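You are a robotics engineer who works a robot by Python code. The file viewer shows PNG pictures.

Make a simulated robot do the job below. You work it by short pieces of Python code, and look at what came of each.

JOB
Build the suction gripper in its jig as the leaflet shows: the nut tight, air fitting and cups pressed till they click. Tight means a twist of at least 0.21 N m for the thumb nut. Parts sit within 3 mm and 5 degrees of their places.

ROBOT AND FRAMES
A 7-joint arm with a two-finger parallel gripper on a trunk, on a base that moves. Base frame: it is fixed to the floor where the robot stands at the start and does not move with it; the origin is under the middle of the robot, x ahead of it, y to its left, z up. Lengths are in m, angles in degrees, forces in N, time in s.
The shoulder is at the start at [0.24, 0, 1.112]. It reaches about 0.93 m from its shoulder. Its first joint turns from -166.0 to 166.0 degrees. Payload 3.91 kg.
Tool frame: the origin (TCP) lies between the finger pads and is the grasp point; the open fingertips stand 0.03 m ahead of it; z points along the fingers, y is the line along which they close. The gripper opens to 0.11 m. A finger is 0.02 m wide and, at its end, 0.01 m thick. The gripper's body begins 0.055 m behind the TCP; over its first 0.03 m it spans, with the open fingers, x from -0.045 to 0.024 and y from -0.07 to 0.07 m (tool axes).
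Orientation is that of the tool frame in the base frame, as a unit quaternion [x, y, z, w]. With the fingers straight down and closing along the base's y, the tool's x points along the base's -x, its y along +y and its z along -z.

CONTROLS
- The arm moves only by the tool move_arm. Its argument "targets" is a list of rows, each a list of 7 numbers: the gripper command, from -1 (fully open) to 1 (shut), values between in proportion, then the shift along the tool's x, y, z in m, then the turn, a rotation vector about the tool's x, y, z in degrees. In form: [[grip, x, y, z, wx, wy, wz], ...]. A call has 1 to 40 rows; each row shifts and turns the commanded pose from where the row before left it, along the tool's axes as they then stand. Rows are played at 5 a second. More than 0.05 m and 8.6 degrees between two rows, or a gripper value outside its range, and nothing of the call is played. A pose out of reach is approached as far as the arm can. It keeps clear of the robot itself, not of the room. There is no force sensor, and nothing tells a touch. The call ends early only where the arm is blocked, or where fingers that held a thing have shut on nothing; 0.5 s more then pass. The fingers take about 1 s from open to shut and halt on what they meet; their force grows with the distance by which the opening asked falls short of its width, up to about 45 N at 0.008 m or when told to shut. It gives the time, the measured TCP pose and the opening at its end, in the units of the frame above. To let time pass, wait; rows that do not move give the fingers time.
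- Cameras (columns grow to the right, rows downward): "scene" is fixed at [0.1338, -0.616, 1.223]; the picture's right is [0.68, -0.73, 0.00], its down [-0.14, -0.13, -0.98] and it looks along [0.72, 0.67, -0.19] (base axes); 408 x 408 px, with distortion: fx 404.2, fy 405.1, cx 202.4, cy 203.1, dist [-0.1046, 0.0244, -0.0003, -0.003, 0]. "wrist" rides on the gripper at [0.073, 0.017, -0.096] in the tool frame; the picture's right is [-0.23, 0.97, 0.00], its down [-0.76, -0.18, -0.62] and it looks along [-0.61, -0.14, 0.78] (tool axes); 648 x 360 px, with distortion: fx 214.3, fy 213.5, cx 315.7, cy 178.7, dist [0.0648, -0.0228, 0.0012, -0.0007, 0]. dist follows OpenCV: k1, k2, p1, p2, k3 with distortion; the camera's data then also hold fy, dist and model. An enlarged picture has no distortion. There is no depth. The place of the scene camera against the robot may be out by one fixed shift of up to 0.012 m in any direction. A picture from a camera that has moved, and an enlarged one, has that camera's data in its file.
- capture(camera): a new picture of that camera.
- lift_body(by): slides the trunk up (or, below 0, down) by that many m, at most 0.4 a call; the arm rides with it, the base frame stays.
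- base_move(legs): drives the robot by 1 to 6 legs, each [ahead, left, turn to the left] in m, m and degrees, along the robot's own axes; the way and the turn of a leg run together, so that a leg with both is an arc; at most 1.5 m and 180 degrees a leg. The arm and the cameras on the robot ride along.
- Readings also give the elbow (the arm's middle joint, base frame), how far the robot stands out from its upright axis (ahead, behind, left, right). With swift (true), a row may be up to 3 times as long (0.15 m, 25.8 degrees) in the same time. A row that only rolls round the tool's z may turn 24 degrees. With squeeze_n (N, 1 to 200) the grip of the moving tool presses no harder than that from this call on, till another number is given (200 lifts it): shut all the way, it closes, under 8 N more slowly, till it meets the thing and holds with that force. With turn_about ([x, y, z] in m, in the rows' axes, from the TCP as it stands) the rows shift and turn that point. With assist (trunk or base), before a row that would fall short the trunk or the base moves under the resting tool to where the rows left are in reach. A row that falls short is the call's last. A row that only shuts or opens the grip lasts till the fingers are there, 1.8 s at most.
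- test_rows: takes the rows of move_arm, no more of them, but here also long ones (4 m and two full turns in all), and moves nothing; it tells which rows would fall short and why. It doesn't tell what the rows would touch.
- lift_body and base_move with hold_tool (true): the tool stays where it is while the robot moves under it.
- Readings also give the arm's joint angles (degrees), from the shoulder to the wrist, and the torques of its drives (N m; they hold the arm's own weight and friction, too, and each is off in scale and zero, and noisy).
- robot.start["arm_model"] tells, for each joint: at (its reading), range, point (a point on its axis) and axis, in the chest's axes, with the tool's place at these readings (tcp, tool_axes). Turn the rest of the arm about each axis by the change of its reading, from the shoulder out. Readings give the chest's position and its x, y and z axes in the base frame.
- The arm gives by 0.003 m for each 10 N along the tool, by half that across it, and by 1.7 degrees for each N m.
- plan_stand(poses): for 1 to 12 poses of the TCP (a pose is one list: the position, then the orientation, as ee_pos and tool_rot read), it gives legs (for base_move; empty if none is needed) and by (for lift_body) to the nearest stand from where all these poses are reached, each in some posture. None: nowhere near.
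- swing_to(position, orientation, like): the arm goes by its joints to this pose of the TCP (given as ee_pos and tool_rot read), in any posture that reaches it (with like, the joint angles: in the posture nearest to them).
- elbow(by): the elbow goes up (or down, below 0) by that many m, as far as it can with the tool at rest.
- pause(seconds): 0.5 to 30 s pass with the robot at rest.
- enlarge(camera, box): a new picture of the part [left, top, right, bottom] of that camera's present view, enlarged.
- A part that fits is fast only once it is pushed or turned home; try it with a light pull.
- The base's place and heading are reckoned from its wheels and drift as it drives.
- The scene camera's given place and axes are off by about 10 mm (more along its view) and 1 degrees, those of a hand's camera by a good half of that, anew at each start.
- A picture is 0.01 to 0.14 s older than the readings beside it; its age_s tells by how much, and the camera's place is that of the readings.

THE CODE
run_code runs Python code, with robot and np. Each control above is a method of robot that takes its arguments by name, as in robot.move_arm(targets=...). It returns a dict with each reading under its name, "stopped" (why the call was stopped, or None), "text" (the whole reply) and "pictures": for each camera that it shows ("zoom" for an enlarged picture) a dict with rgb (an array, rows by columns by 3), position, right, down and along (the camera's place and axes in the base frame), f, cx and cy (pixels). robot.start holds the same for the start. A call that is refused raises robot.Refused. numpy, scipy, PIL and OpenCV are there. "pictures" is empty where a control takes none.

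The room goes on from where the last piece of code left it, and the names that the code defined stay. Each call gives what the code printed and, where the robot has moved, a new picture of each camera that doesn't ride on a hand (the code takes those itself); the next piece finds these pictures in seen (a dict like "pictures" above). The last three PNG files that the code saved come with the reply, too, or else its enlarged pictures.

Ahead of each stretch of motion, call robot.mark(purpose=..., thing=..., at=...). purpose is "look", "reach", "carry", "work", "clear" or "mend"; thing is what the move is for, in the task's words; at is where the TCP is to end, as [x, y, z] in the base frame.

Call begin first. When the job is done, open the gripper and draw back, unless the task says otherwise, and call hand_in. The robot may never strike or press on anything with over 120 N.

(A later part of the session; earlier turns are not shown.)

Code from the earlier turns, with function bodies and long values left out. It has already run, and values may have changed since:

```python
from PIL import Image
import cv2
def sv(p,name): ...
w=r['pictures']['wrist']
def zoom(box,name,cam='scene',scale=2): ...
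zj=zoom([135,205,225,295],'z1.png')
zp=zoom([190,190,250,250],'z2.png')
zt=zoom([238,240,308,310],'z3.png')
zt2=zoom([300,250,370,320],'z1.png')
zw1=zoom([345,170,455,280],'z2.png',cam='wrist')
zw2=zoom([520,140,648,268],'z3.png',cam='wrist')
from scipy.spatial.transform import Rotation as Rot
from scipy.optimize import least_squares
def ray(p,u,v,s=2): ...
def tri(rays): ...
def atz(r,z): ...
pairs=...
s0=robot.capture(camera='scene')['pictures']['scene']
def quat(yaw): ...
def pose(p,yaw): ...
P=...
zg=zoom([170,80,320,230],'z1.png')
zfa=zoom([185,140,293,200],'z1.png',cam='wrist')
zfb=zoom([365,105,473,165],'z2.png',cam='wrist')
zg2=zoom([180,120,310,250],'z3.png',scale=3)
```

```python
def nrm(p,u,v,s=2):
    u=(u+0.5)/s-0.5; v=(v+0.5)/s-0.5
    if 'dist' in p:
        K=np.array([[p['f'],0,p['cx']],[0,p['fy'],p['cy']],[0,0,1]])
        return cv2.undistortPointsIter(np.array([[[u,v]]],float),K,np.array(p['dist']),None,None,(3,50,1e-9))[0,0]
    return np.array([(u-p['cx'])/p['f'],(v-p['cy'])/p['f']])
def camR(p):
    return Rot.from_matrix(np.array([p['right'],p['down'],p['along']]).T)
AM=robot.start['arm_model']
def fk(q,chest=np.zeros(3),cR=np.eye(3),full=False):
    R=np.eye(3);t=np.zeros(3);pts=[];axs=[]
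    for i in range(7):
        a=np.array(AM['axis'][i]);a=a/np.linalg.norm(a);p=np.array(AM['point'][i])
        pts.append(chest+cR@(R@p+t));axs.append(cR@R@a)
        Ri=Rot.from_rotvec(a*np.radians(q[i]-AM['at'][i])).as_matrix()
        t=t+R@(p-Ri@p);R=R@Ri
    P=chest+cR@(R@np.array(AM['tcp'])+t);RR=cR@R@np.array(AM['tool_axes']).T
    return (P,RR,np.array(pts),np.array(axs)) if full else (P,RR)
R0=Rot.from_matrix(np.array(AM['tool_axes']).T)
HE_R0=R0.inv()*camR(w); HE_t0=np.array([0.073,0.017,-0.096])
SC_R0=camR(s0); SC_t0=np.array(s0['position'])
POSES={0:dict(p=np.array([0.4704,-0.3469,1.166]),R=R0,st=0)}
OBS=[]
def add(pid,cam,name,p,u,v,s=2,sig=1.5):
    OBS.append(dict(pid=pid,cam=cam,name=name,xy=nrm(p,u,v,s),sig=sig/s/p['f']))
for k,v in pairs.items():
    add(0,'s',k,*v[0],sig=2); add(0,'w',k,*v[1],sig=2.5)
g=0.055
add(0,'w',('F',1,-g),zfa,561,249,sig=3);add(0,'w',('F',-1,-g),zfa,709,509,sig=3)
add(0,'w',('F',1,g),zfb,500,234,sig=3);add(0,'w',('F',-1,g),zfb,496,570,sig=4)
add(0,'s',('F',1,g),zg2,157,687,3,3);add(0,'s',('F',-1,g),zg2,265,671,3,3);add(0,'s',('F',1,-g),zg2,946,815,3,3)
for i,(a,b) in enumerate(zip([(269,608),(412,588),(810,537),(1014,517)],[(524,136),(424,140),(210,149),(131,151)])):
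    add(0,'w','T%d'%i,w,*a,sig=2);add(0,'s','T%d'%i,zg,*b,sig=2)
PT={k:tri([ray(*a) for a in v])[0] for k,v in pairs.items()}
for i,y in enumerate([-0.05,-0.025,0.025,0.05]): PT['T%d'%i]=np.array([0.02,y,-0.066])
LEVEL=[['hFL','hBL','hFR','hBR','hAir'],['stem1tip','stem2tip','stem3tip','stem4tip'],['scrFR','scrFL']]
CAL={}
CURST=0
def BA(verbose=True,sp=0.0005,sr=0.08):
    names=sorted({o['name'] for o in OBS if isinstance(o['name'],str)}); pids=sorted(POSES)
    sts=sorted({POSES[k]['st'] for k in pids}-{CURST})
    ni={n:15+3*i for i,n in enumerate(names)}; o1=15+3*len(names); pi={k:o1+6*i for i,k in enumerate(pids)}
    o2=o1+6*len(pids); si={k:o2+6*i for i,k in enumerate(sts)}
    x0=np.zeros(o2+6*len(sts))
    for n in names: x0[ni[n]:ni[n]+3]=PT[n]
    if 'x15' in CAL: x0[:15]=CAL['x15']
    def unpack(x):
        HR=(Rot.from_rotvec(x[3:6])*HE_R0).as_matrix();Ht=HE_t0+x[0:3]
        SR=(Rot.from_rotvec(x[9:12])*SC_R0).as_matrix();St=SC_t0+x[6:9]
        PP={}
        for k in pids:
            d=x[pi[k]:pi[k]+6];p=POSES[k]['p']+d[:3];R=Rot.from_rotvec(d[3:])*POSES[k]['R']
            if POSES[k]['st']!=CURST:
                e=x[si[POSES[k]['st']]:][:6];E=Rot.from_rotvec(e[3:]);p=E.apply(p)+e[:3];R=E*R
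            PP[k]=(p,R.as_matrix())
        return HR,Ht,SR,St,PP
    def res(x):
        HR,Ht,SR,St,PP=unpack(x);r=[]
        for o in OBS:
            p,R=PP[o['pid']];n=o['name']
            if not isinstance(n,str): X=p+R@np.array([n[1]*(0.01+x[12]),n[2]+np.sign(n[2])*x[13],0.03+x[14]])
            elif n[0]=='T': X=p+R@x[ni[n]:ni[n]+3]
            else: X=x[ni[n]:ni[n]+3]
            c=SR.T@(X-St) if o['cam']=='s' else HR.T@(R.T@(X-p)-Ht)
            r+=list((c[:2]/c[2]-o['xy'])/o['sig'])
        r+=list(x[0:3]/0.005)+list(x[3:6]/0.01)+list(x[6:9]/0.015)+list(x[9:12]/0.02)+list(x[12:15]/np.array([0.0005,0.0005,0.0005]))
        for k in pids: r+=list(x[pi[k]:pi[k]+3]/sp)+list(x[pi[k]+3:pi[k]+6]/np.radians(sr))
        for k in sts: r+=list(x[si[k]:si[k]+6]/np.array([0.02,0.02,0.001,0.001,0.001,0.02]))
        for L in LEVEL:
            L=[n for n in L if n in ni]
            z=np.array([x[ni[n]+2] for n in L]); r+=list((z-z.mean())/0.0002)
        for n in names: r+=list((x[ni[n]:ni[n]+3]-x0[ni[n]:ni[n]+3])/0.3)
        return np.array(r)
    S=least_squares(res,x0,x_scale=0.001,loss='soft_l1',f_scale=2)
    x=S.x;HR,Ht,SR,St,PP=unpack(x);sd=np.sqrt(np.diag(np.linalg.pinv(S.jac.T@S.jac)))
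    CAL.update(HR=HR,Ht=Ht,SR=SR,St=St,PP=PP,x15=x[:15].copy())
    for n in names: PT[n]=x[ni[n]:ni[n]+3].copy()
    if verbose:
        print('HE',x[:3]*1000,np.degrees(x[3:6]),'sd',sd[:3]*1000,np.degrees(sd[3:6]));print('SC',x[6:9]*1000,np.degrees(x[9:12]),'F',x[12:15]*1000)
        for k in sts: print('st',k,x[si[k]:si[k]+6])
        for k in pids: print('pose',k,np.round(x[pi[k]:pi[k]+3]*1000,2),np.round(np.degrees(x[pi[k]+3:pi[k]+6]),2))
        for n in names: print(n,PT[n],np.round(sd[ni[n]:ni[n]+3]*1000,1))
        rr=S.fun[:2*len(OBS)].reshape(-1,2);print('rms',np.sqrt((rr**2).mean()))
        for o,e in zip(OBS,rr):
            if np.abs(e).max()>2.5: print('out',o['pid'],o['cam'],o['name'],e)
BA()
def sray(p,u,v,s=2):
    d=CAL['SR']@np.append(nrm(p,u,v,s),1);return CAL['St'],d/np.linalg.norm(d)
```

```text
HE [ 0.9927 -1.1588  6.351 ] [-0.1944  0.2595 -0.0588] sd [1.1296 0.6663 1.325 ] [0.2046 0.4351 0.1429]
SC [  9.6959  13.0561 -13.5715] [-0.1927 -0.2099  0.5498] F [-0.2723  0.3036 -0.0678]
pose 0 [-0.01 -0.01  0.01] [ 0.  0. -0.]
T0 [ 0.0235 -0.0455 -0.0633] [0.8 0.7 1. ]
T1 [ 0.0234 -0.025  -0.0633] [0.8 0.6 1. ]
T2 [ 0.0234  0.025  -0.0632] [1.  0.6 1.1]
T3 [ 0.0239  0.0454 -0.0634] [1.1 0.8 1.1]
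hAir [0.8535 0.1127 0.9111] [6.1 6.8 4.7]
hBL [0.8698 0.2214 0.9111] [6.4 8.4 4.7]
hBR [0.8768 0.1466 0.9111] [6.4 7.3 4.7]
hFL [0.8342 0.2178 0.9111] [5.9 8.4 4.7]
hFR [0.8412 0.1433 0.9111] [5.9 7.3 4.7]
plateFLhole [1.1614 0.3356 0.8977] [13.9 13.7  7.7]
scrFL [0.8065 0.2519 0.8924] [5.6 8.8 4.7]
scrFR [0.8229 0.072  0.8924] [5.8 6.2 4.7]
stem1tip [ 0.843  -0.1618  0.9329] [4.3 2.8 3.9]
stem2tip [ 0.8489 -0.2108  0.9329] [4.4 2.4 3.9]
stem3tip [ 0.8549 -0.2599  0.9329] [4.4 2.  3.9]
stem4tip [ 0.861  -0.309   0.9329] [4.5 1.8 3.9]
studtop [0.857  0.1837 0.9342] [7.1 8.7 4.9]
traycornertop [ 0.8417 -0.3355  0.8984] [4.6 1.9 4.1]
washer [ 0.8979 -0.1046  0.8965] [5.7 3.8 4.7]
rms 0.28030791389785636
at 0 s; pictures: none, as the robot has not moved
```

```python
print('plate c',atz(sray(zp,399,343),0.898),[atz(sray(zp,*a),0.898) for a in [(257,357),(368,377),(539,328),(428,310)]])
print('nut',atz(sray(zt,713,207),0.898))
for uv in [(360,715),(155,652),(500,683)]: print('leaf',atz(sray(s0,*uv,3),0.88))
o,d=sray(s0,468,442,3)
for z in [1.05,1.08,1.1,1.12]: print(atz((o,d),z))
for uv in [(0,222),(363,339),(100,255)]: print('edge',atz(sray(s0,*uv,s=1),0.88))
RG=np.array(AM['range'])
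def Rdown(yaw): return Rot.from_quat(quat(yaw))
def ik(p,R,chest,cyaw=0,q0=None,wt=0.003):
    cR=Rot.from_euler('z',cyaw,degrees=True).as_matrix()
    q0=np.array(AM['at'] if q0 is None else q0,float);mid=RG.mean(1);hw=(RG[:,1]-RG[:,0])/2
    def f(q):
        P,RR=fk(q,np.array(chest),cR)
        return np.r_[(P-p)*10,(Rot.from_matrix(RR)*R.inv()).as_rotvec()*3,wt*((q-mid)/hw)**5*10]
    S=least_squares(f,np.clip(q0,RG[:,0]+.1,RG[:,1]-.1),bounds=(RG[:,0],RG[:,1]),x_scale=10)
    P,RR,pts,_=fk(S.x,np.array(chest),cR,True)
    return np.round(S.x),round(float(np.linalg.norm(P-p)*1000),1),np.round(pts[3],2)
for st in [(0.33,0.05,0),(0.33,0.05,0.05),(0.36,-0.05,0.05),(0.33,0.05,-0.1)]:
    print(st)
    for n,p,y in [('stem4',[0.86,-0.31,0.94],7),('stem1',[0.843,-0.16,0.94],7),('mid',[0.85,0.03,1.0],7),('jig',[0.835,0.218,0.95],5),('jighi',[0.84,0.14,1.03],5),('plate',[1.2,0.32,0.92],7),('platehi',[1.2,0.32,1.0],7)]:
        print('  ',n,*ik(np.array(p),Rdown(y),[0.14+st[0],st[1],1.112+st[2]]))
```

```text
plate c [1.1988 0.3197 0.898 ] [array([1.1603, 0.3347, 0.898 ]), array([1.1633, 0.299 , 0.898 ]), array([1.2388, 0.3055, 0.898 ]), array([1.235 , 0.3412, 0.898 ])]
nut [ 0.9804 -0.1328  0.898 ]
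leaf [0.8137 0.3766 0.88  ]
leaf [0.7978 0.7886 0.88  ]
leaf [0.9977 0.3755 0.88  ]
[2.1246 1.7779 1.05  ]
[1.7518 1.3299 1.08  ]
[1.5033 1.0312 1.1   ]
[1.2548 0.7325 1.12  ]
edge [0.6302 0.8413 0.88  ]
edge [ 0.7376 -0.3934  0.88  ]
edge [0.683  0.2778 0.88  ]
(0.33, 0.05, 0)
   stem4 [ -5.  98.  91. 112.  83.  86.  67.] 0.0 [0.93 0.04 1.16]
   stem1 [-30.  98.  88. 134.  82.  86.  69.] 0.0 [0.9  0.2  1.17]
   mid [-70. 102.  74. 143.  71.  90.  98.] 0.1 [0.72 0.37 1.19]
   jig [-103.   98.   85.  139.   81.   88.  138.] 0.0 [0.53 0.41 1.16]
   jighi [-92. 103.  69. 140.  66.  93. 124.] 0.0 [0.59 0.4  1.2 ]
   plate [-47.  93.  93.  49.  86.  89. 172.] 0.1 [0.84 0.29 1.13]
   platehi [-47.  96.  84.  47.  90.  98. 172.] 2.6 [0.84 0.29 1.15]
(0.33, 0.05, 0.05)
   stem4 [ -4.  95.  96. 112.  88.  83.  66.] 0.0 [0.93 0.04 1.19]
   stem1 [-29.  95.  95. 134.  90.  83.  68.] 0.0 [0.9  0.19 1.19]
   mid [-69.  99.  84. 145.  80.  87.  97.] 0.1 [0.73 0.37 1.22]
   jig [-102.   96.   93.  140.   89.   83.  137.] 0.0 [0.53 0.41 1.2 ]
   jighi [-92. 100.  78. 143.  74.  89. 123.] 0.1 [0.59 0.4  1.23]
   plate [-47.  88.  93.  48.  89.  86. 172.] 0.3 [0.84 0.29 1.15]
   platehi [-47.  93.  88.  48.  89.  93. 172.] 0.4 [0.84 0.29 1.18]
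(0.36, -0.05, 0.05)
   stem4 [-20.  95.  95. 130.  90.  83.  63.] 0.0 [0.95 0.04 1.19]
   stem1 [-49.  95.  95. 147.  91.  83.  75.] 3.3 [0.86 0.2  1.19]
   mid [-92.  99.  83. 147.  79.  87. 118.] 4.2 [0.62 0.31 1.22]
   jig [-115.   95.   94.  132.   88.   84.  158.] 0.0 [0.48 0.29 1.19]
   jighi [-110.   99.   79.  140.   76.   90.  144.] 0.0 [0.51 0.3  1.22]
   plate [-58.  89.  96.  55.  90.  83. 172.] 24.2 [0.82 0.24 1.15]
   platehi [-58.  94.  89.  55.  90.  90. 172.] 25.6 [0.82 0.24 1.18]
(0.33, 0.05, -0.1)
   stem4 [ -5. 105.  81. 108.  73.  94.  68.] 0.0 [0.92 0.05 1.11]
   stem1 [-31. 104.  73. 130.  68.  93.  71.] 0.0 [0.89 0.2  1.11]
   mid [-70. 107.  59. 135.  56.  98. 101.] 0.0 [0.71 0.36 1.14]
   jig [-103.  103.   69.  134.   66.   95.  140.] 0.0 [0.52 0.4  1.11]
   jighi [-92. 109.  56. 131.  53. 101. 126.] 0.0 [0.59 0.38 1.15]
   plate [-47.  97.  83.  47.  90. 100. 172.] 3.9 [0.84 0.28 1.06]
   platehi [-45. 103.  79.  43.  90. 106. 172.] 12.6 [0.84 0.27 1.1 ]
at 0 s; pictures: none, as the robot has not moved
```

```python
robot.mark(purpose='reach',thing='first stem',at=[0.80,-0.297,1.166])
r=robot.base_move(legs=[[0.33,0.05,0]]);print(r['text'])
r=robot.capture(camera='wrist');w1=r['pictures']['wrist'];print(r['text'])
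Image.fromarray(w1['rgb']).resize((1296,720),Image.BICUBIC).save('w.png')
def posereads(r,w):
    Rc=camR(w)*HE_R0.inv(); pc=np.array(w['position'])-Rc.apply(HE_t0)
    pf,Rf=fk(r['joint angles'],np.array(r['chest position']),np.array(r['chest axes']).T)
    D=Rot.from_quat([0,1,0,0]).inv()
    for n,p,R in [('ee',np.array(r['ee_pos']),Rot.from_quat(r['tool_rot'])),('cam',pc,Rc),('fk',pf,Rot.from_matrix(Rf))]:
        print(n,p,np.round((R*D).as_rotvec(degrees=True),2))
posereads(robot.start,w);posereads(r,w1)
print(robot.test_rows(targets=[[-1,0,0,0.05,0,0,0]]))
```

```text
time_s: 2.5
ee_pos: [0.7949, -0.2925, 1.1663]
tool_rot: [-0.003, 1.0, 0.0, 0.001]
gripper_width: 0.1101
joint angles: [-0.9, 108.7, 63.7, 105.8, 63.5, 108.5, 66.4]
joint torques: [-0.98, 10.16, -7.65, -3.53, -0.13, 0.06, 0.21]
elbow: [0.9023, 0.0322, 1.2416]
trunk travel left (down, up): [-0.627, 0.056]
robot x, y, heading: [0.3218, 0.0529, 0.1]
stands out: [0.649, 0.34, 0.34, 0.417]
chest position: [0.4644, 0.0531, 1.1117]
chest axes: [[1.0, 0.0032, -0.0002], [-0.0032, 1.0, -0.0001], [0.0002, 0.0001, 1.0]]
taken
ee [ 0.4714 -0.3463  1.1663] [-0.11 -0.11  0.  ]
cam [ 0.4701 -0.3474  1.1649] [-0.   -0.03 -0.03]
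fk [ 0.4696 -0.347   1.1663] [ 0.06  0.01 -0.09]
Traceback (most recent call last):
  File "code10", line 12, in <module>
    posereads(robot.start,w);posereads(r,w1)
                             ~~~~~~~~~^^^^^^
  File "code10", line 8, in posereads
    pf,Rf=fk(r['joint angles'],np.array(r['chest position']),np.array(r['chest axes']).T)
             ~^^^^^^^^^^^^^^^^
KeyError: 'joint angles'
at 2 s; pictures: scene, w.png
```

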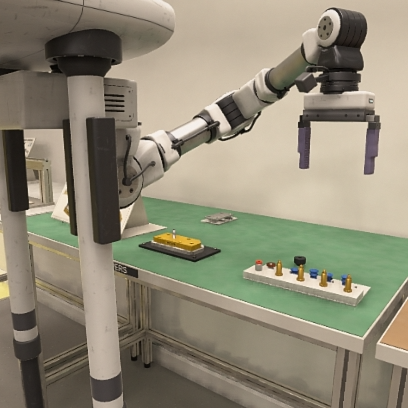

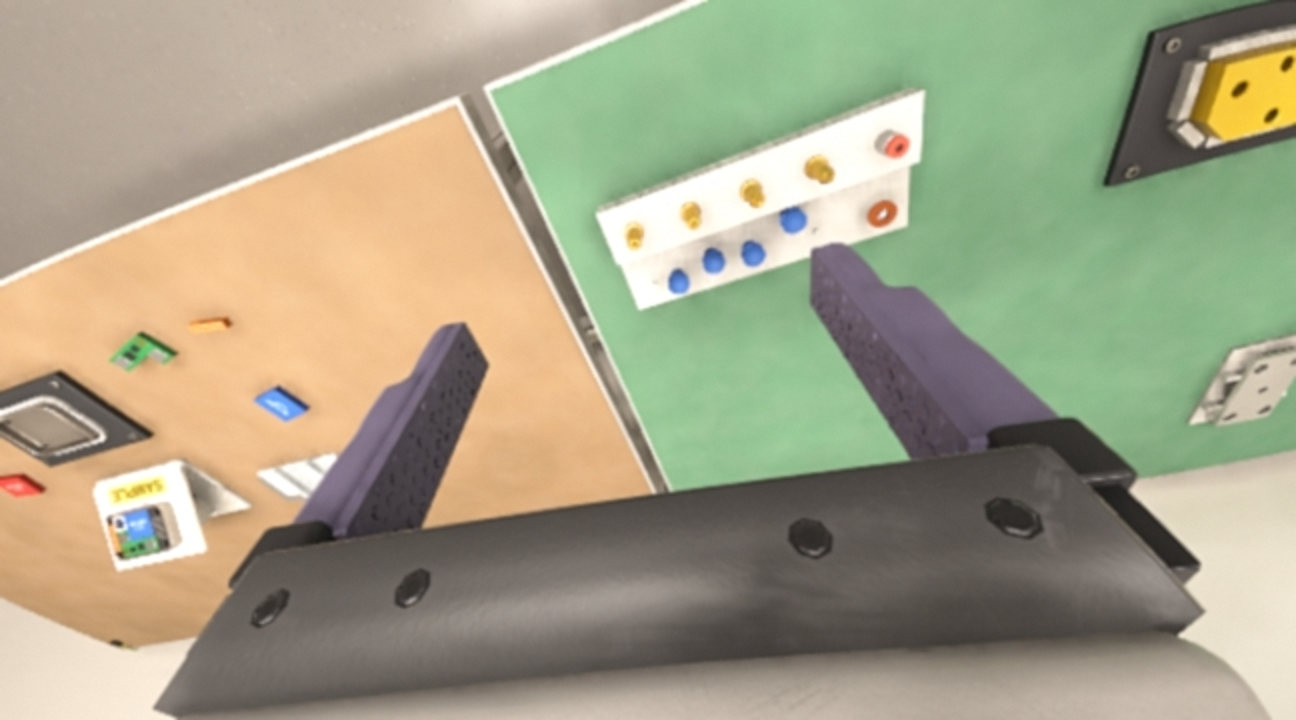

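```python
r1={'ee_pos':[0.7949,-0.2925,1.1663],'tool_rot':[-0.003,1.0,0.0,0.001],'joint angles':[-0.9,108.7,63.7,105.8,63.5,108.5,66.4],'chest position':[0.4644,0.0531,1.1117],'chest axes':[[1.0,0.0032,-0.0002],[-0.0032,1.0,-0.0001],[0.0002,0.0001,1.0]],'gripper_width':0.1101}
posereads(r1,w1)
print(robot.test_rows(targets=[[-1,0,0,0.05,0,0,0]]))
a1=zoom([280,40,490,157],'z1.png',cam='wrist'); a2=zoom([486,0,648,95],'z2.png',cam='wrist'); a3=zoom([540,160,648,220],'z3.png',cam='wrist')
```

```text
ee [ 0.7949 -0.2925  1.1663] [ 0.   -0.11  0.34]
cam [ 0.7971 -0.2929  1.1664] [-0.03 -0.08  0.29]
fk [ 0.7957 -0.2928  1.1657] [0.05 0.02 0.1 ]
{'stopped': None, 'text': 'every row is in reach', 'every row is in reach': '', 'pictures': {}}
at 2 s; pictures: scene, z1.png, z2.png, z3.png
```

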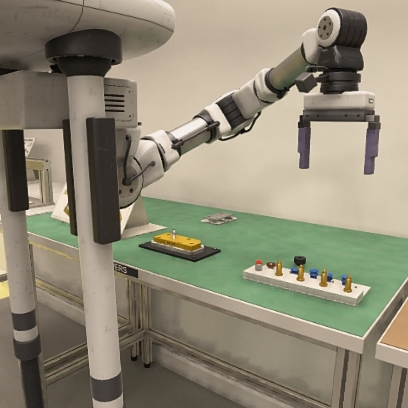

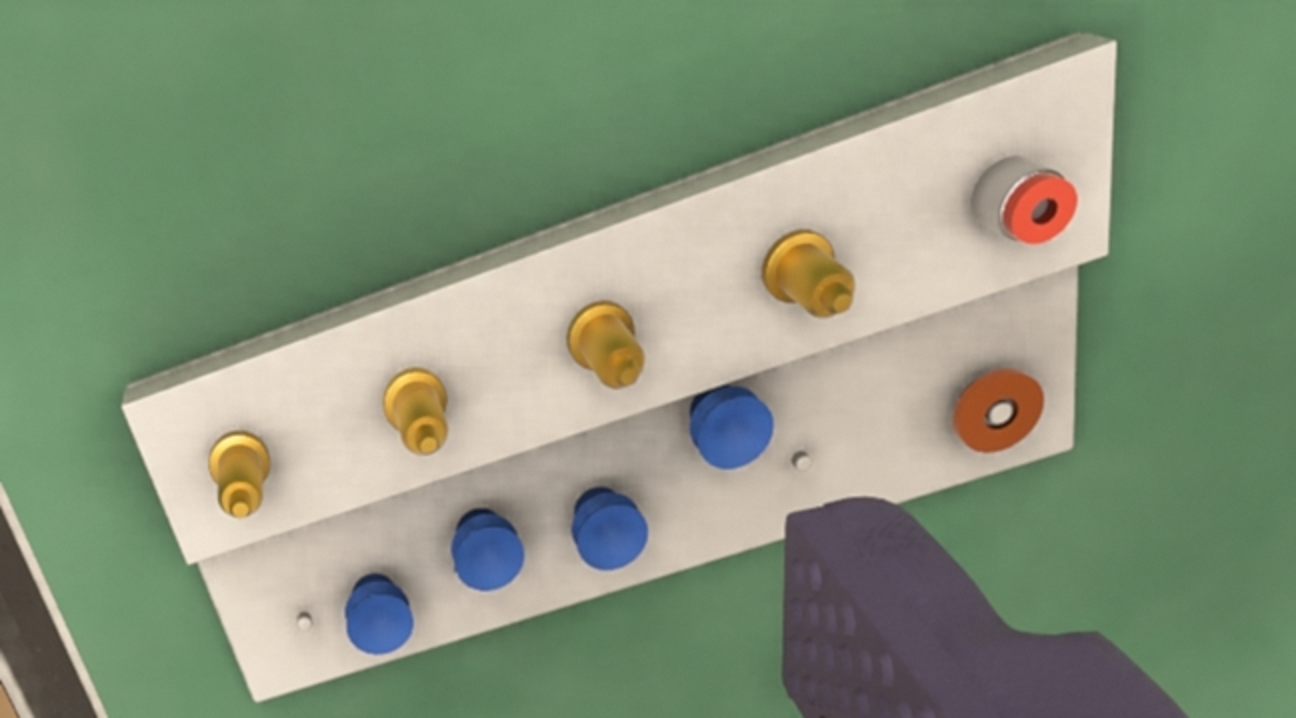

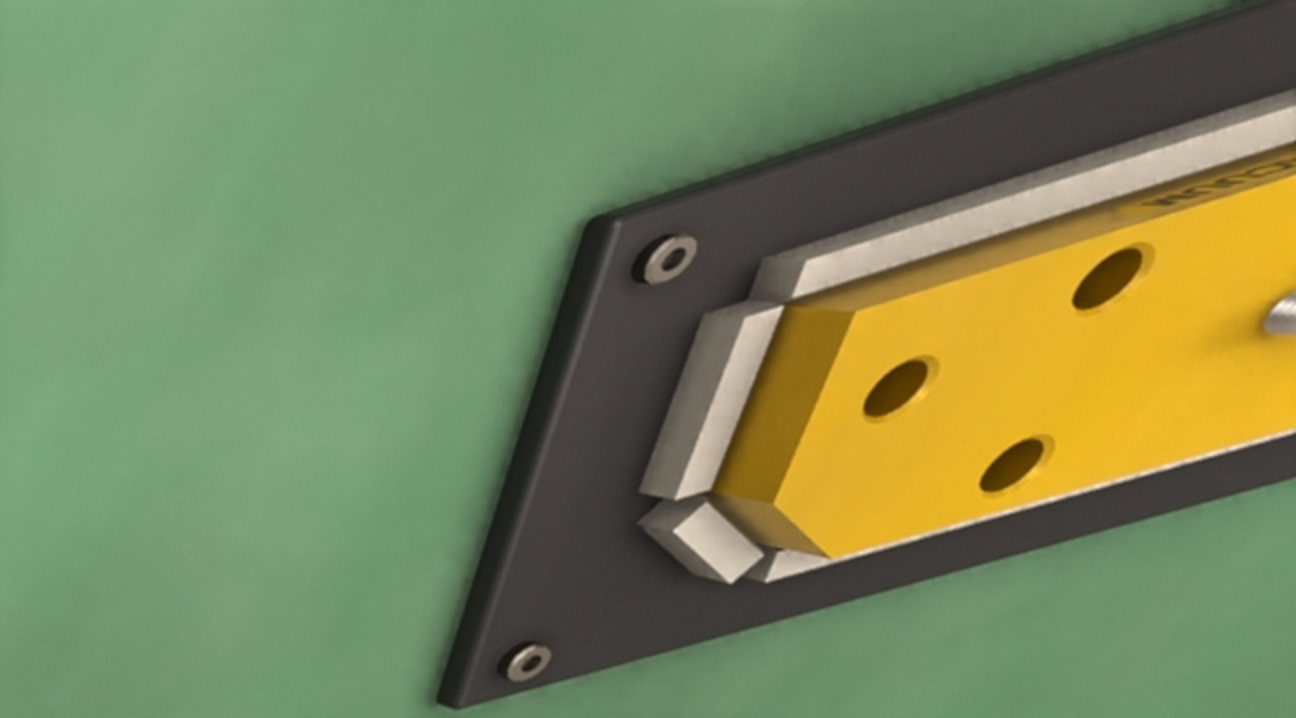

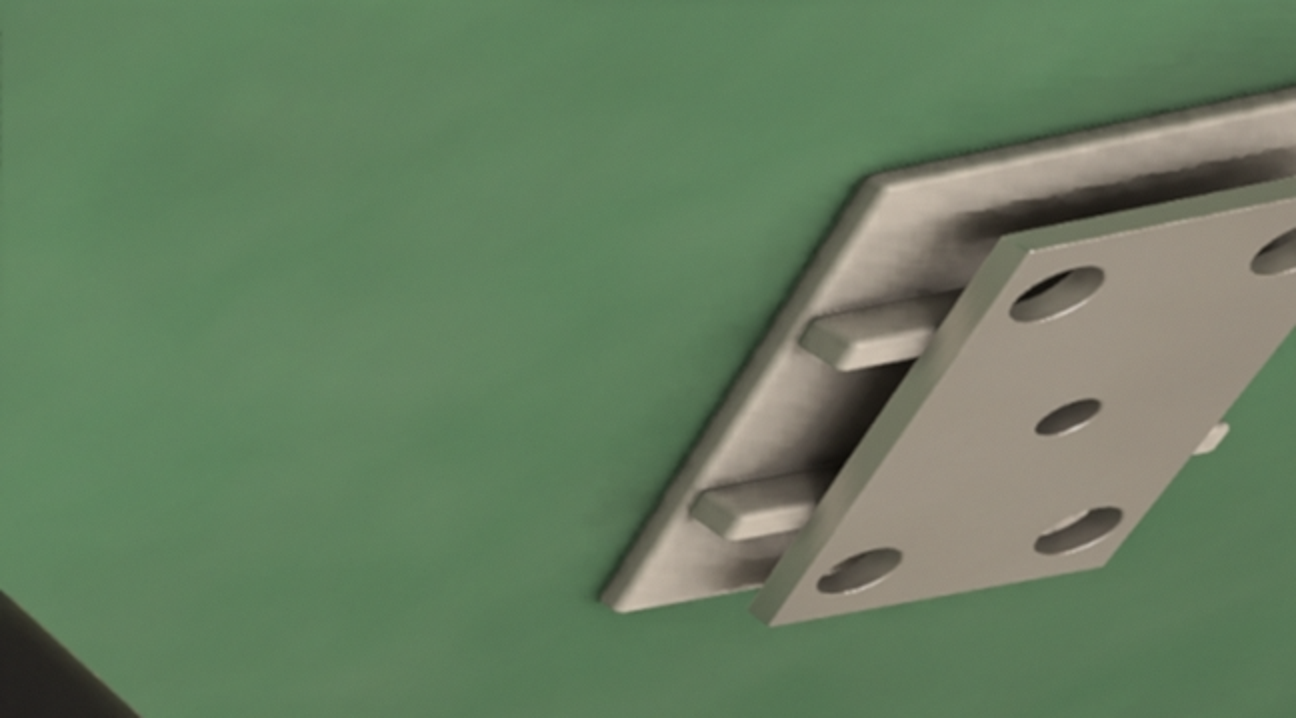

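```python
a4=zoom([295,90,385,180],'z1.png',scale=3); sj=zoom([143,208,211,276],'z2.png',scale=3); st1=zoom([245,243,313,311],'z3.png',scale=3); st2=zoom([302,248,370,316],'/tmp/z4.jpg',scale=3)
```

```text
at 2 s; pictures: z1.png, z2.png, z3.png
```

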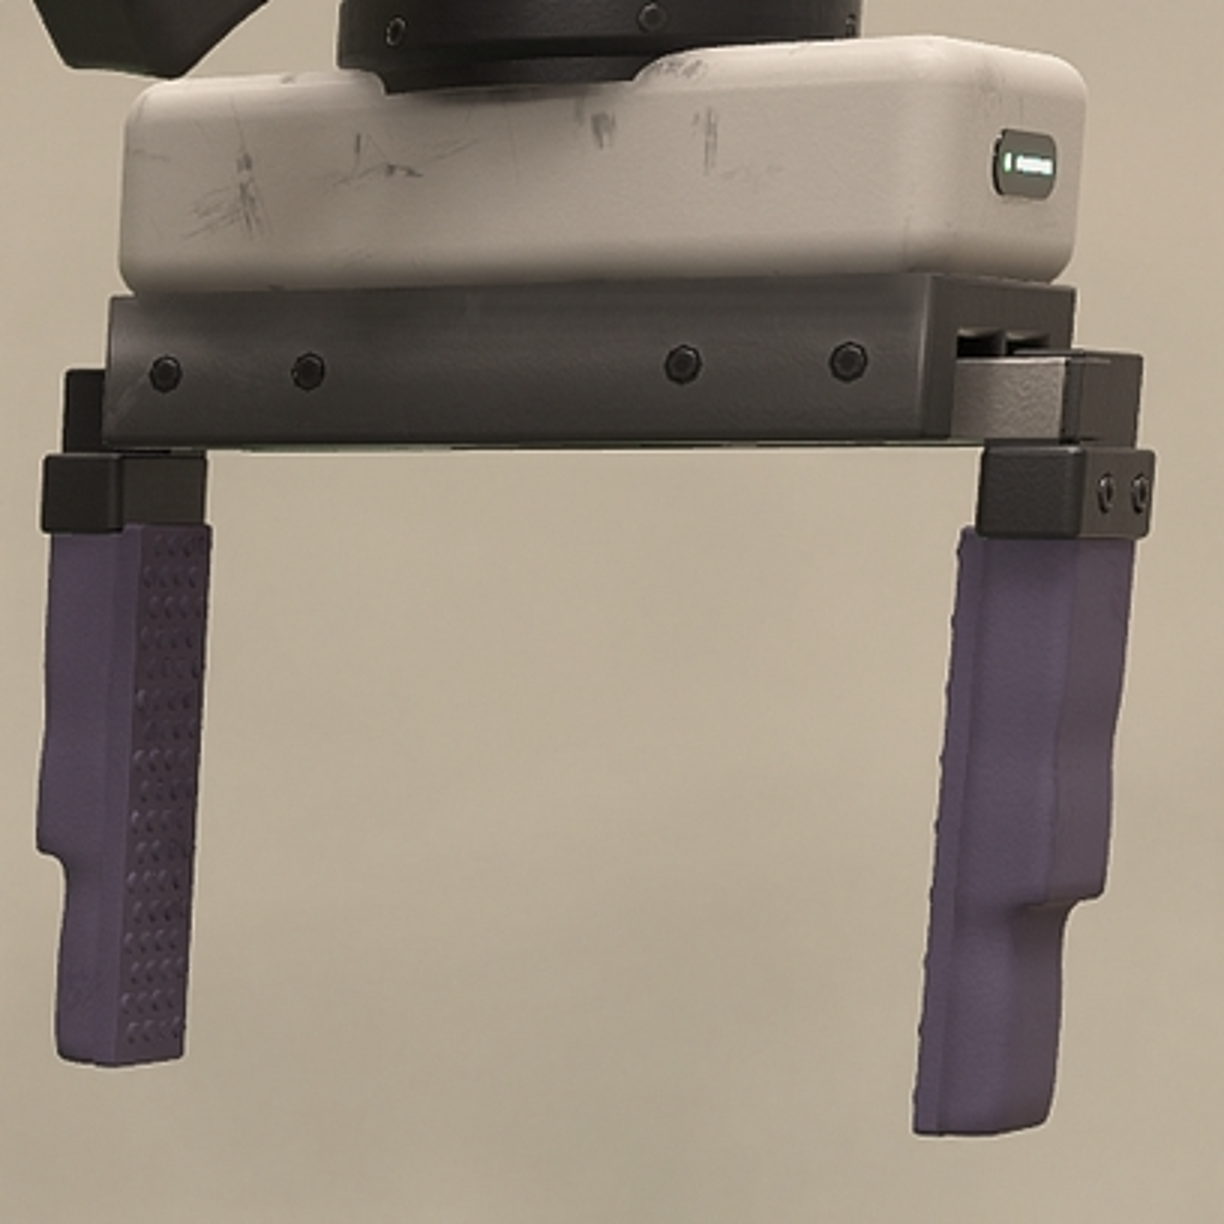

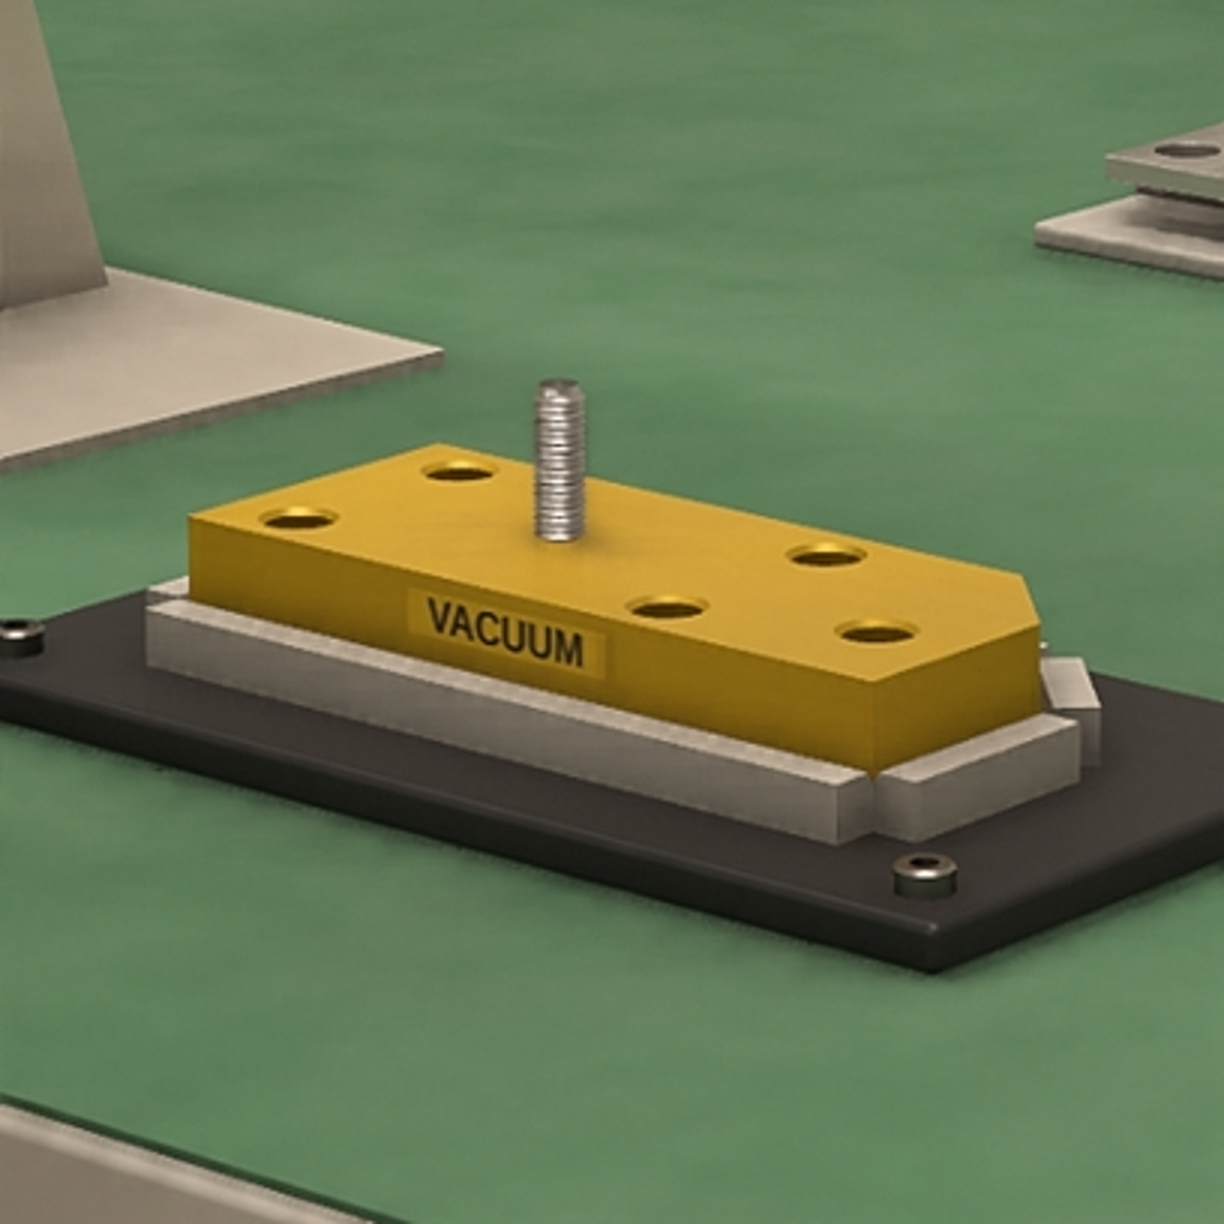

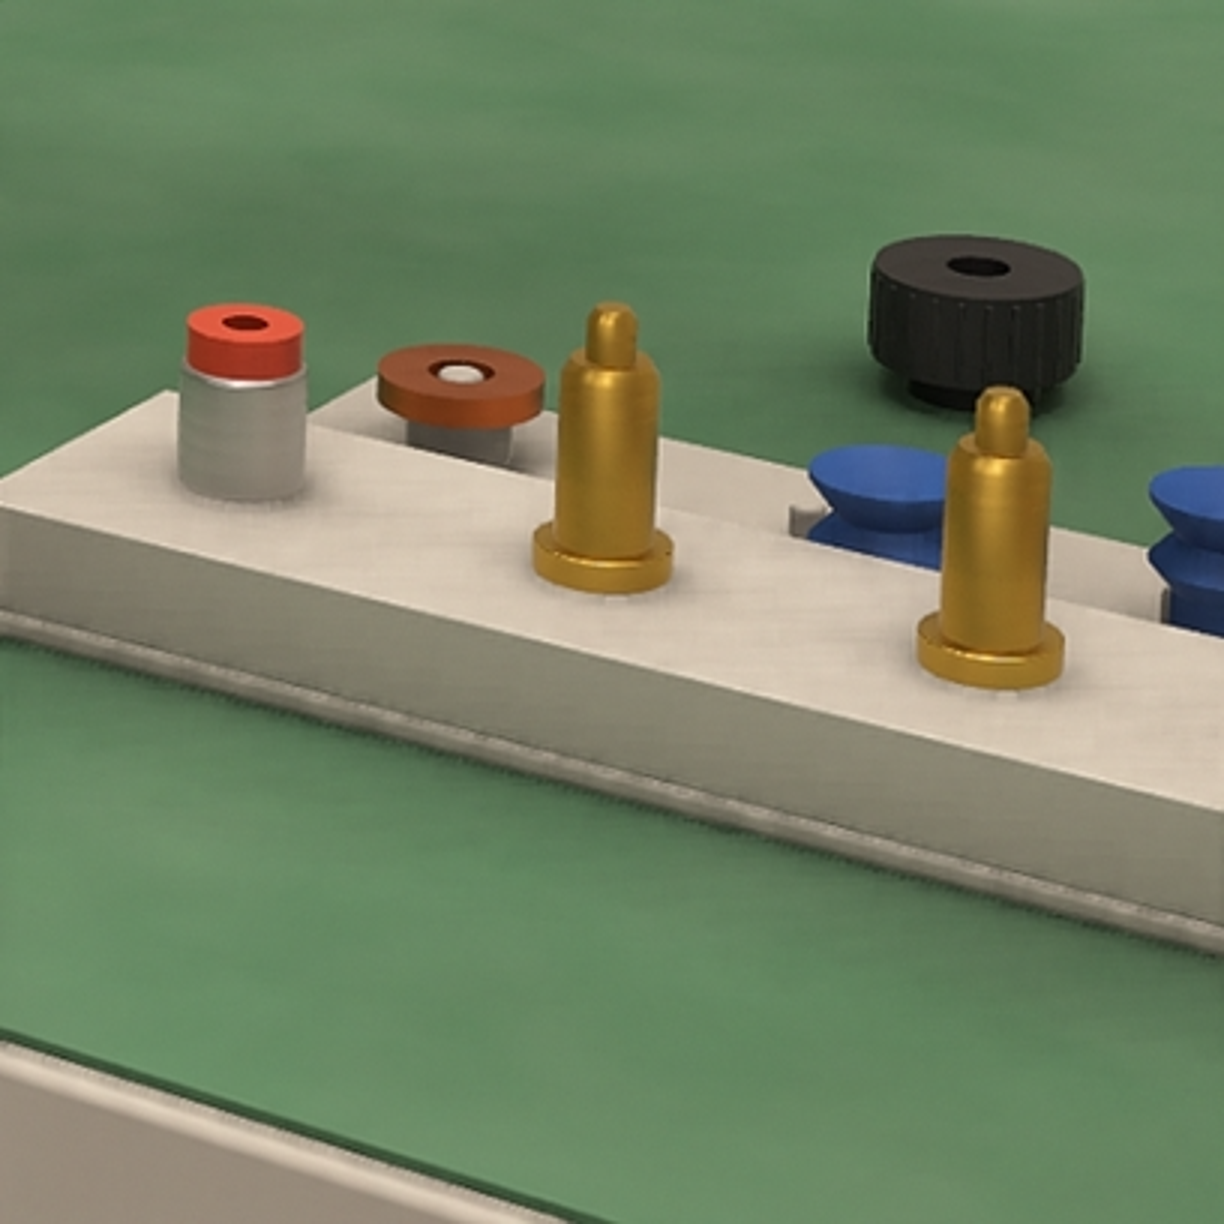

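```python
POSES[1]=dict(p=np.array([0.7960,-0.2927,1.1662]),R=Rot.from_rotvec([0,-0.05,0.26],degrees=True)*Rot.from_quat([0,1,0,0]),st=1);CURST=1
OBS[:]=[o for o in OBS if not(o['cam']=='s' and o['name'] in ['hFL','hBL','hFR','hBR','hAir'])]
def addm(pid,cam,p,s,sig,d):
    for n,(u,v) in d.items(): add(pid,cam,n,p,u,v,s,sig)
addm(1,'s',sj,3,1.5,dict(hFL=(299.5,517.5),hBL=(459.5,470),hFR=(668,605.5),hBR=(826,554.5),hAir=(877.5,630),cFL=(189,516),cBL=(440,444),cFR=(876,682),cR2=(1040,625),cR3=(1021,574),scrFR=(925,863)))
addm(0,'w',zw2,2,2,dict(cFL=(905,254),cBL=(834,355),cFR=(479,337),cR2=(448,401),cR3=(485,421)))
addm(1,'w',a2,2,2,dict(hAir=(901.5,387),hFR=(1113.5,276),hBR=(1017.5,462.5),cFR=(855,311),cR2=(775,502),cR3=(832,558),scrFR=(671,259),scrBR=(529,662)))
addm(1,'s',zj,2,1.5,dict(scrBR=(728,389)))
addm(1,'w',a1,2,1.5,dict(stem4tip=(240,508),stem3tip=(427,443),stem2tip=(625,374),stem1tip=(840,300),air=(1041,208),washer=(1001,413),traycornertop=(123,405),tr2=(1116,42),tr3=(1108,254),tr4=(188,564),pin4=(304,621)))
addm(1,'s',zt,2,1.5,dict(tr2=(62,357),tr3=(190,288),air=(239,243)));addm(1,'s',zt2,2,1.5,dict(tr4=(733,464),pin4=(643,417)))
addm(1,'w',a3,2,2.5,dict(pFR=(1057,294),pC=(1068,417),pBR=(859,570),pBL=(1078,530),pcFR=(1030,252),pcBR=(771,626),pcBL=(1104,565)))
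addm(1,'s',zp,2,1.5,dict(pFR=(368,377),pC=(399,343),pBR=(539,328),pBL=(428,310),pcFR=(366,393),pcBR=(598,325),pcBL=(427,298)))
addm(1,'s',a4,3,2,{'T3':(165,372),'T2':(308,371),'T1':(682,364),'T0':(848,361),('F',1,g):(112,1066),('F',-1,g):(184,1057),('F',1,-g):(912,1133)})
def obsray(o):
    d=np.append(o['xy'],1);d/=np.linalg.norm(d)
    if o['cam']=='s': return CAL['St'],CAL['SR']@d
    P=POSES[o['pid']];return P['p']+P['R'].apply(CAL['Ht']),P['R'].apply(CAL['HR']@d)
def initpts():
    for n in {o['name'] for o in OBS if isinstance(o['name'],str)}-set(PT):
        PT[n]=tri([obsray(o) for o in OBS if o['name']==n])[0]
initpts()
LEVEL[:]=[['hFL','hBL','hFR','hBR','hAir','cFL','cBL','cFR','cR2','cR3'],['stem1tip','stem2tip','stem3tip','stem4tip'],['scrFR','scrFL','scrBR'],['traycornertop','tr2','tr3','tr4'],['pFR','pC','pBR','pBL','pcFR','pcBR','pcBL','plateFLhole']]
BA(sp=0.0006)
```

```text
HE [ 1.1068 -1.1832  6.1898] [-0.204   0.2519 -0.0623] sd [0.7657 0.3842 1.1878] [0.1048 0.1854 0.1088]
SC [ 10.9446  12.8037 -13.7412] [-0.1507 -0.2681  0.7896] F [-0.2529  0.3919 -0.0666]
st 0 [-0.0006 -0.0004  0.0001 -0.0001 -0.0001  0.0035]
pose 0 [-0.   -0.    0.05] [-0.   -0.01  0.  ]
pose 1 [-0.02 -0.02 -0.03] [ 0.    0.01 -0.  ]
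T0 [ 0.0235 -0.0456 -0.0634] [0.5 0.5 1. ]
T1 [ 0.0235 -0.025  -0.0634] [0.5 0.4 1. ]
T2 [ 0.0235  0.0249 -0.0633] [0.6 0.4 1. ]
T3 [ 0.0239  0.0453 -0.0636] [0.7 0.6 1. ]
air [ 0.8365 -0.1103  0.9214] [1.2 1.9 2.2]
cBL [0.8769 0.2387 0.912 ] [2.  5.1 2.3]
cFL [0.8217 0.2333 0.912 ] [1.7 5.  2.3]
cFR [0.8347 0.0977 0.912 ] [1.4 3.7 2.3]
cR2 [0.8718 0.1013 0.9119] [1.6 3.8 2.3]
cR3 [0.8881 0.121  0.912 ] [1.8 4.  2.3]
hAir [0.8526 0.1154 0.912 ] [1.6 3.9 2.3]
hBL [0.8682 0.224  0.912 ] [1.9 5.  2.3]
hBR [0.8749 0.1491 0.9121] [1.7 4.2 2.3]
hFL [0.8327 0.2205 0.912 ] [1.7 4.9 2.3]
hFR [0.8396 0.1458 0.9121] [1.5 4.2 2.3]
pBL [1.2281 0.3417 0.9008] [5.4 7.1 2.8]
pBR [1.2316 0.3061 0.9008] [5.4 6.7 2.8]
pC [1.1924 0.3205 0.9008] [5.  6.8 2.8]
pFR [1.1566 0.2992 0.9008] [4.5 6.5 2.8]
pcBL [1.2405 0.3529 0.9008] [5.6 7.3 2.8]
pcBR [1.2462 0.298  0.9008] [5.6 6.7 2.8]
pcFR [1.1438 0.2882 0.9007] [4.4 6.3 2.8]
pin4 [ 0.9201 -0.2988  0.8908] [1.6 0.9 2.4]
plateFLhole [1.1538 0.335  0.9008] [4.8 7.  2.8]
scrBR [0.9075 0.0817 0.8938] [1.9 3.7 2.4]
scrFL [0.8037 0.2533 0.8938] [1.9 5.3 2.4]
scrFR [0.8211 0.0739 0.8938] [1.4 3.5 2.4]
stem1tip [ 0.8427 -0.1592  0.9337] [1.1 1.5 2. ]
stem2tip [ 0.8487 -0.2083  0.9337] [1.1 1.1 2. ]
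stem3tip [ 0.855  -0.2571  0.9337] [1.1 0.9 2. ]
stem4tip [ 0.8613 -0.306   0.9337] [1.2 0.8 2. ]
studtop [0.8533 0.1843 0.9361] [3.8 5.8 2.7]
tr2 [ 0.8106 -0.088   0.8996] [1.1 2.1 2.3]
tr3 [ 0.8591 -0.082   0.8997] [1.3 2.1 2.3]
tr4 [ 0.8894 -0.3273  0.8996] [1.4 0.9 2.3]
traycornertop [ 0.8407 -0.3331  0.8997] [1.1 0.9 2.3]
washer [ 0.8965 -0.102   0.8978] [1.6 2.  2.4]
rms 0.3729520398638008
at 2 s; pictures: none, as the robot has not moved
```

```python
from scipy.spatial.transform import Slerp
DOWN=Rot.from_quat([0,1,0,0])
CMD=dict(p=POSES[1]['p'].copy(),R=POSES[1]['R'],g=-1.0)
LOG=[]
def G(wd): return float(np.clip(1-2*wd/0.11,-1,1))
def mkrows(seq):
    p,R=CMD['p'].copy(),CMD['R'];rows=[]
    for (pn,Rn,gn) in seq:
        rows.append([float(gn)]+[float(v) for v in R.inv().apply(np.array(pn)-p)]+[float(v) for v in (R.inv()*Rn).as_rotvec(degrees=True)])
        p,R=np.array(pn),Rn
    return rows
def play(seq,**kw):
    global last
    for i in range(0,len(seq),40):
        s=seq[i:i+40];last=robot.move_arm(targets=mkrows(s),**kw)
        CMD.update(p=np.array(s[-1][0],float),R=s[-1][1],g=s[-1][2])
        LOG.append((dict(CMD),{k:v for k,v in last.items() if k!='pictures'}))
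        e=(np.array(last['ee_pos'])-CMD['p'])*1000;er=(Rot.from_quat(last['tool_rot'])*CMD['R'].inv()).as_rotvec(degrees=True)
        print('t',last['time_s'],'cmd',CMD['p'],'err',np.round(e,1),np.round(er,2),'w',last['gripper_width'],'stop',last['stopped'])
        print('  q',list(map(float,last['joint angles'])),'tq',list(map(float,last['joint torques'])),'elb',np.round(last['elbow'],2),'ch',np.array(last['chest position']))
        if last['stopped']: print(last['text']);raise RuntimeError('stopped')
    return last
def path(wps,R1=None,g=None,v=0.04,acc=0.012,blend=0.03,rspan=(0,1),gspan=(0,1),wmax=8.0):
    P=[CMD['p']]+[np.array(x,float) for x in wps];D=[P[0]]
    for i in range(1,len(P)-1):
        a=P[i-1]-P[i];b=P[i+1]-P[i];la=np.linalg.norm(a);lb=np.linalg.norm(b)
        A=P[i]+a/la*min(blend,la*0.5);B=P[i]+b/lb*min(blend,lb*0.5)
        for t in np.linspace(0,1,12): D.append((1-t)**2*A+2*t*(1-t)*P[i]+t*t*B)
    D.append(P[-1]);D=np.array(D);s=np.r_[0,np.cumsum(np.linalg.norm(np.diff(D,axis=0),axis=1))];L=max(s[-1],1e-9)
    R1=CMD['R'] if R1 is None else R1;g=CMD['g'] if g is None else g
    rv=(R1*CMD['R'].inv()).as_rotvec(degrees=True);n=1
    while True:
        st=np.array([min(v,acc*(i+1),acc*(n-i)-acc*0.4) for i in range(n)])
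        f=np.cumsum(st)/st.sum();fr=np.clip((f-rspan[0])/(rspan[1]-rspan[0]),0,1)
        if st.sum()>=L and np.diff(np.r_[0,fr]).max()*np.linalg.norm(rv)<=wmax: break
        n+=1
    fg=np.clip((f-gspan[0])/(gspan[1]-gspan[0]),0,1)
    return [(np.array([np.interp(f[i]*L,s,D[:,k]) for k in range(3)]),Rot.from_rotvec(rv*fr[i],degrees=True)*CMD['R'],CMD['g']+(g-CMD['g'])*fg[i]) for i in range(n)]
def go(wps,sq=None,**kw):
    return play(path(wps,**kw),**({} if sq is None else dict(squeeze_n=sq)))
def grip(g,sq=None): return play([(CMD['p'],CMD['R'],g)],**({} if sq is None else dict(squeeze_n=sq)))
def wcap(name='w.png'):
    global wl
    wl=robot.capture(camera='wrist')['pictures']['wrist']
    if name: Image.fromarray(wl['rgb']).resize((1296,720),Image.BICUBIC).save(name)
    return wl
YJ=5.4
tgt=[0.8613,-0.306,0.985]
robot.mark(purpose='reach',thing='first stem',at=[0.8613,-0.306,0.938])
go([tgt],R1=Rdown(YJ),g=G(0.034),gspan=(0,0.6))
w2=wcap();posereads(last,w2);r2=last
b1=zoom([250,90,412,180],'z1.png',cam='wrist');b2=zoom([295,185,415,305],'z2.png',scale=3)
```

```text
t 4.4 cmd [ 0.8613 -0.306   0.985 ] err [ 1.5 -1.  -0.4] [ 0.11  0.01 -0.36] w 0.0344 stop None
  q [-4.6, 96.8, 83.2, 109.4, 81.3, 94.3, 69.6] tq [-1.55, 11.49, -8.6, -1.34, -0.07, 0.0, 0.19] elb [0.92 0.05 1.16] ch [0.4647 0.053  1.1122]
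ee [ 0.8628 -0.307   0.9846] [0.11 0.   5.04]
cam [ 0.8631 -0.307   0.9839] [ 0.14 -0.06  5.14]
fk [ 0.8623 -0.3063  0.985 ] [ 0.19 -0.05  5.07]
Traceback (most recent call last):
  File "code14", line 53, in <module>
    b1=zoom([250,90,412,180],'z1.png',cam='wrist');b2=zoom([295,185,415,305],'z2.png',scale=3)
                                                      ~~~~^^^^^^^^^^^^^^^^^^^^^^^^^^^^^^^^^^^^
  File "code2", line 3, in zoom
    r=robot.enlarge(camera=cam,box=box); z=r['pictures']['zoom']
Refused: 415 is not a number from 0 to 408
at 4 s; pictures: scene, w.png, z1.png
```

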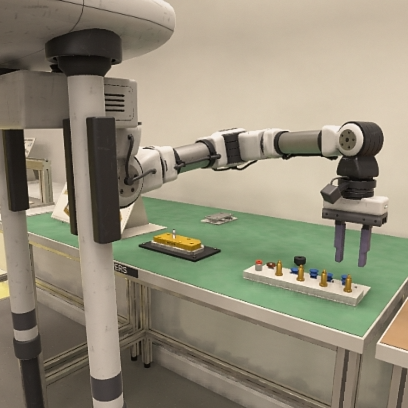

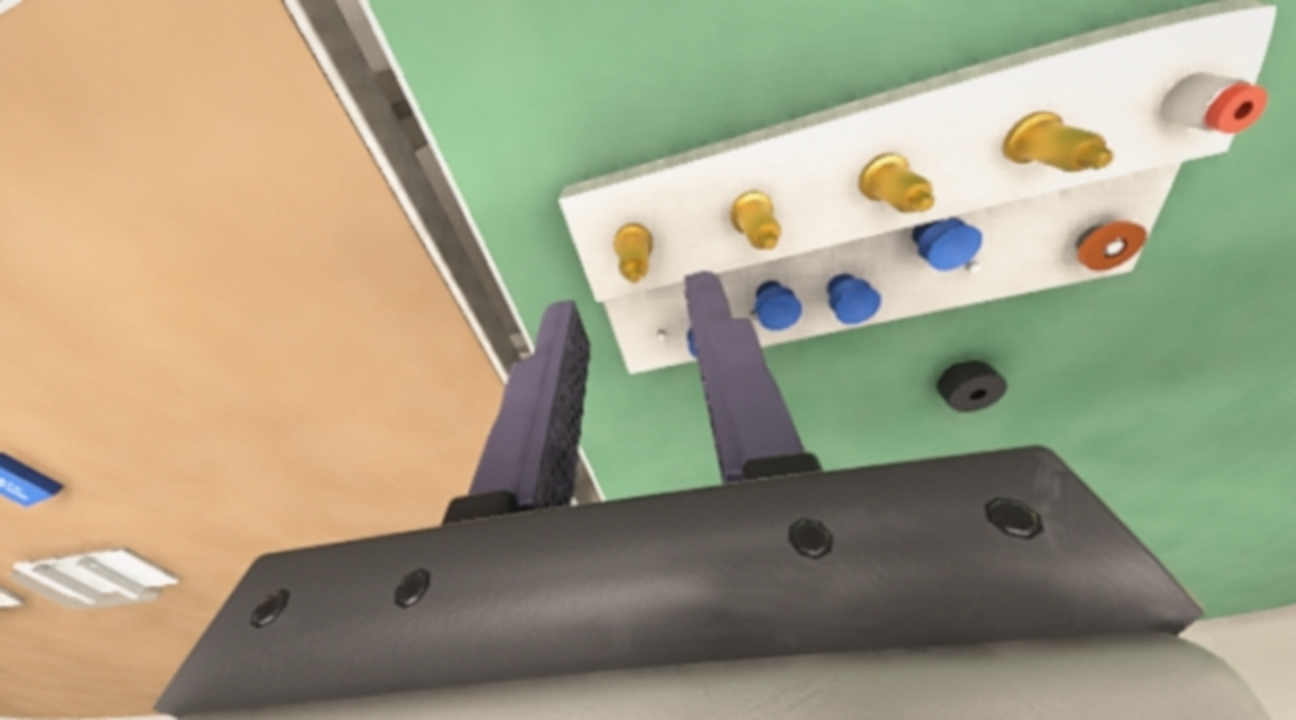

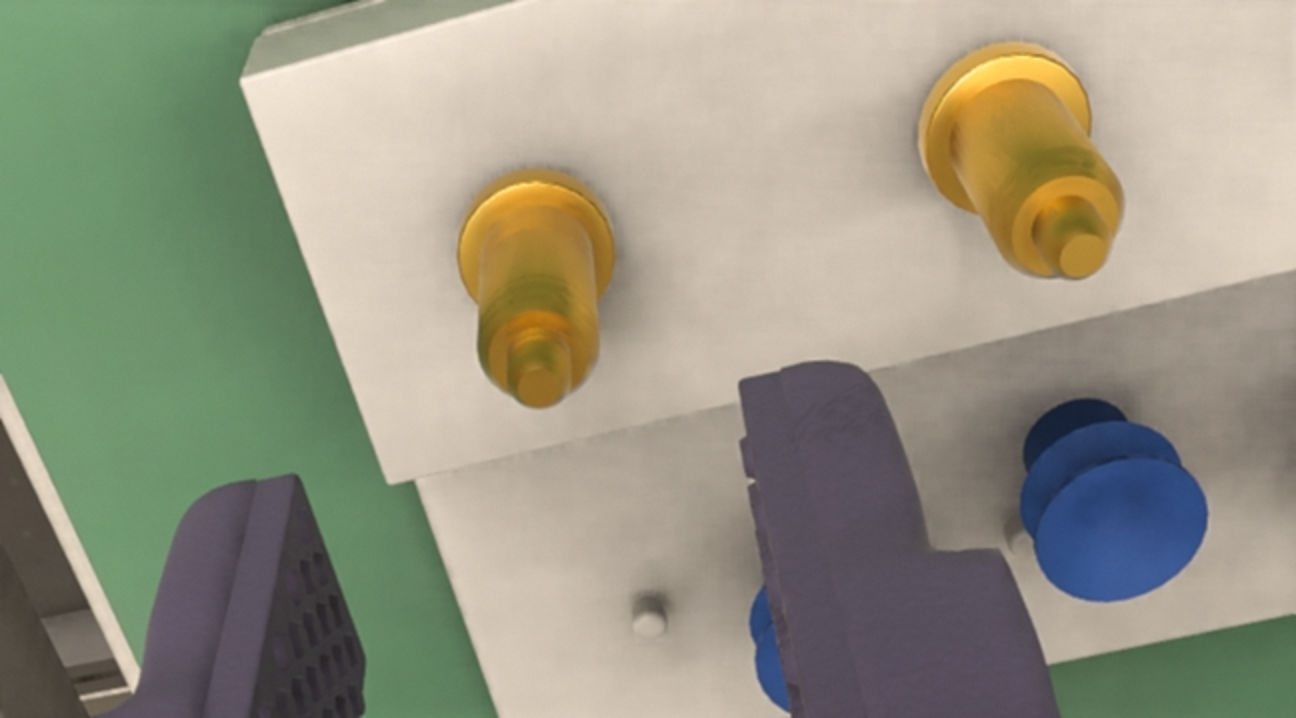

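```python
b2=zoom([300,195,400,295],'z1.png',scale=3);b3=zoom([380,70,630,210],'z2.png',cam='wrist');b4=zoom([468,0,648,100],'z3.png',cam='wrist')
```

```text
at 4 s; pictures: z1.png, z2.png, z3.png
```

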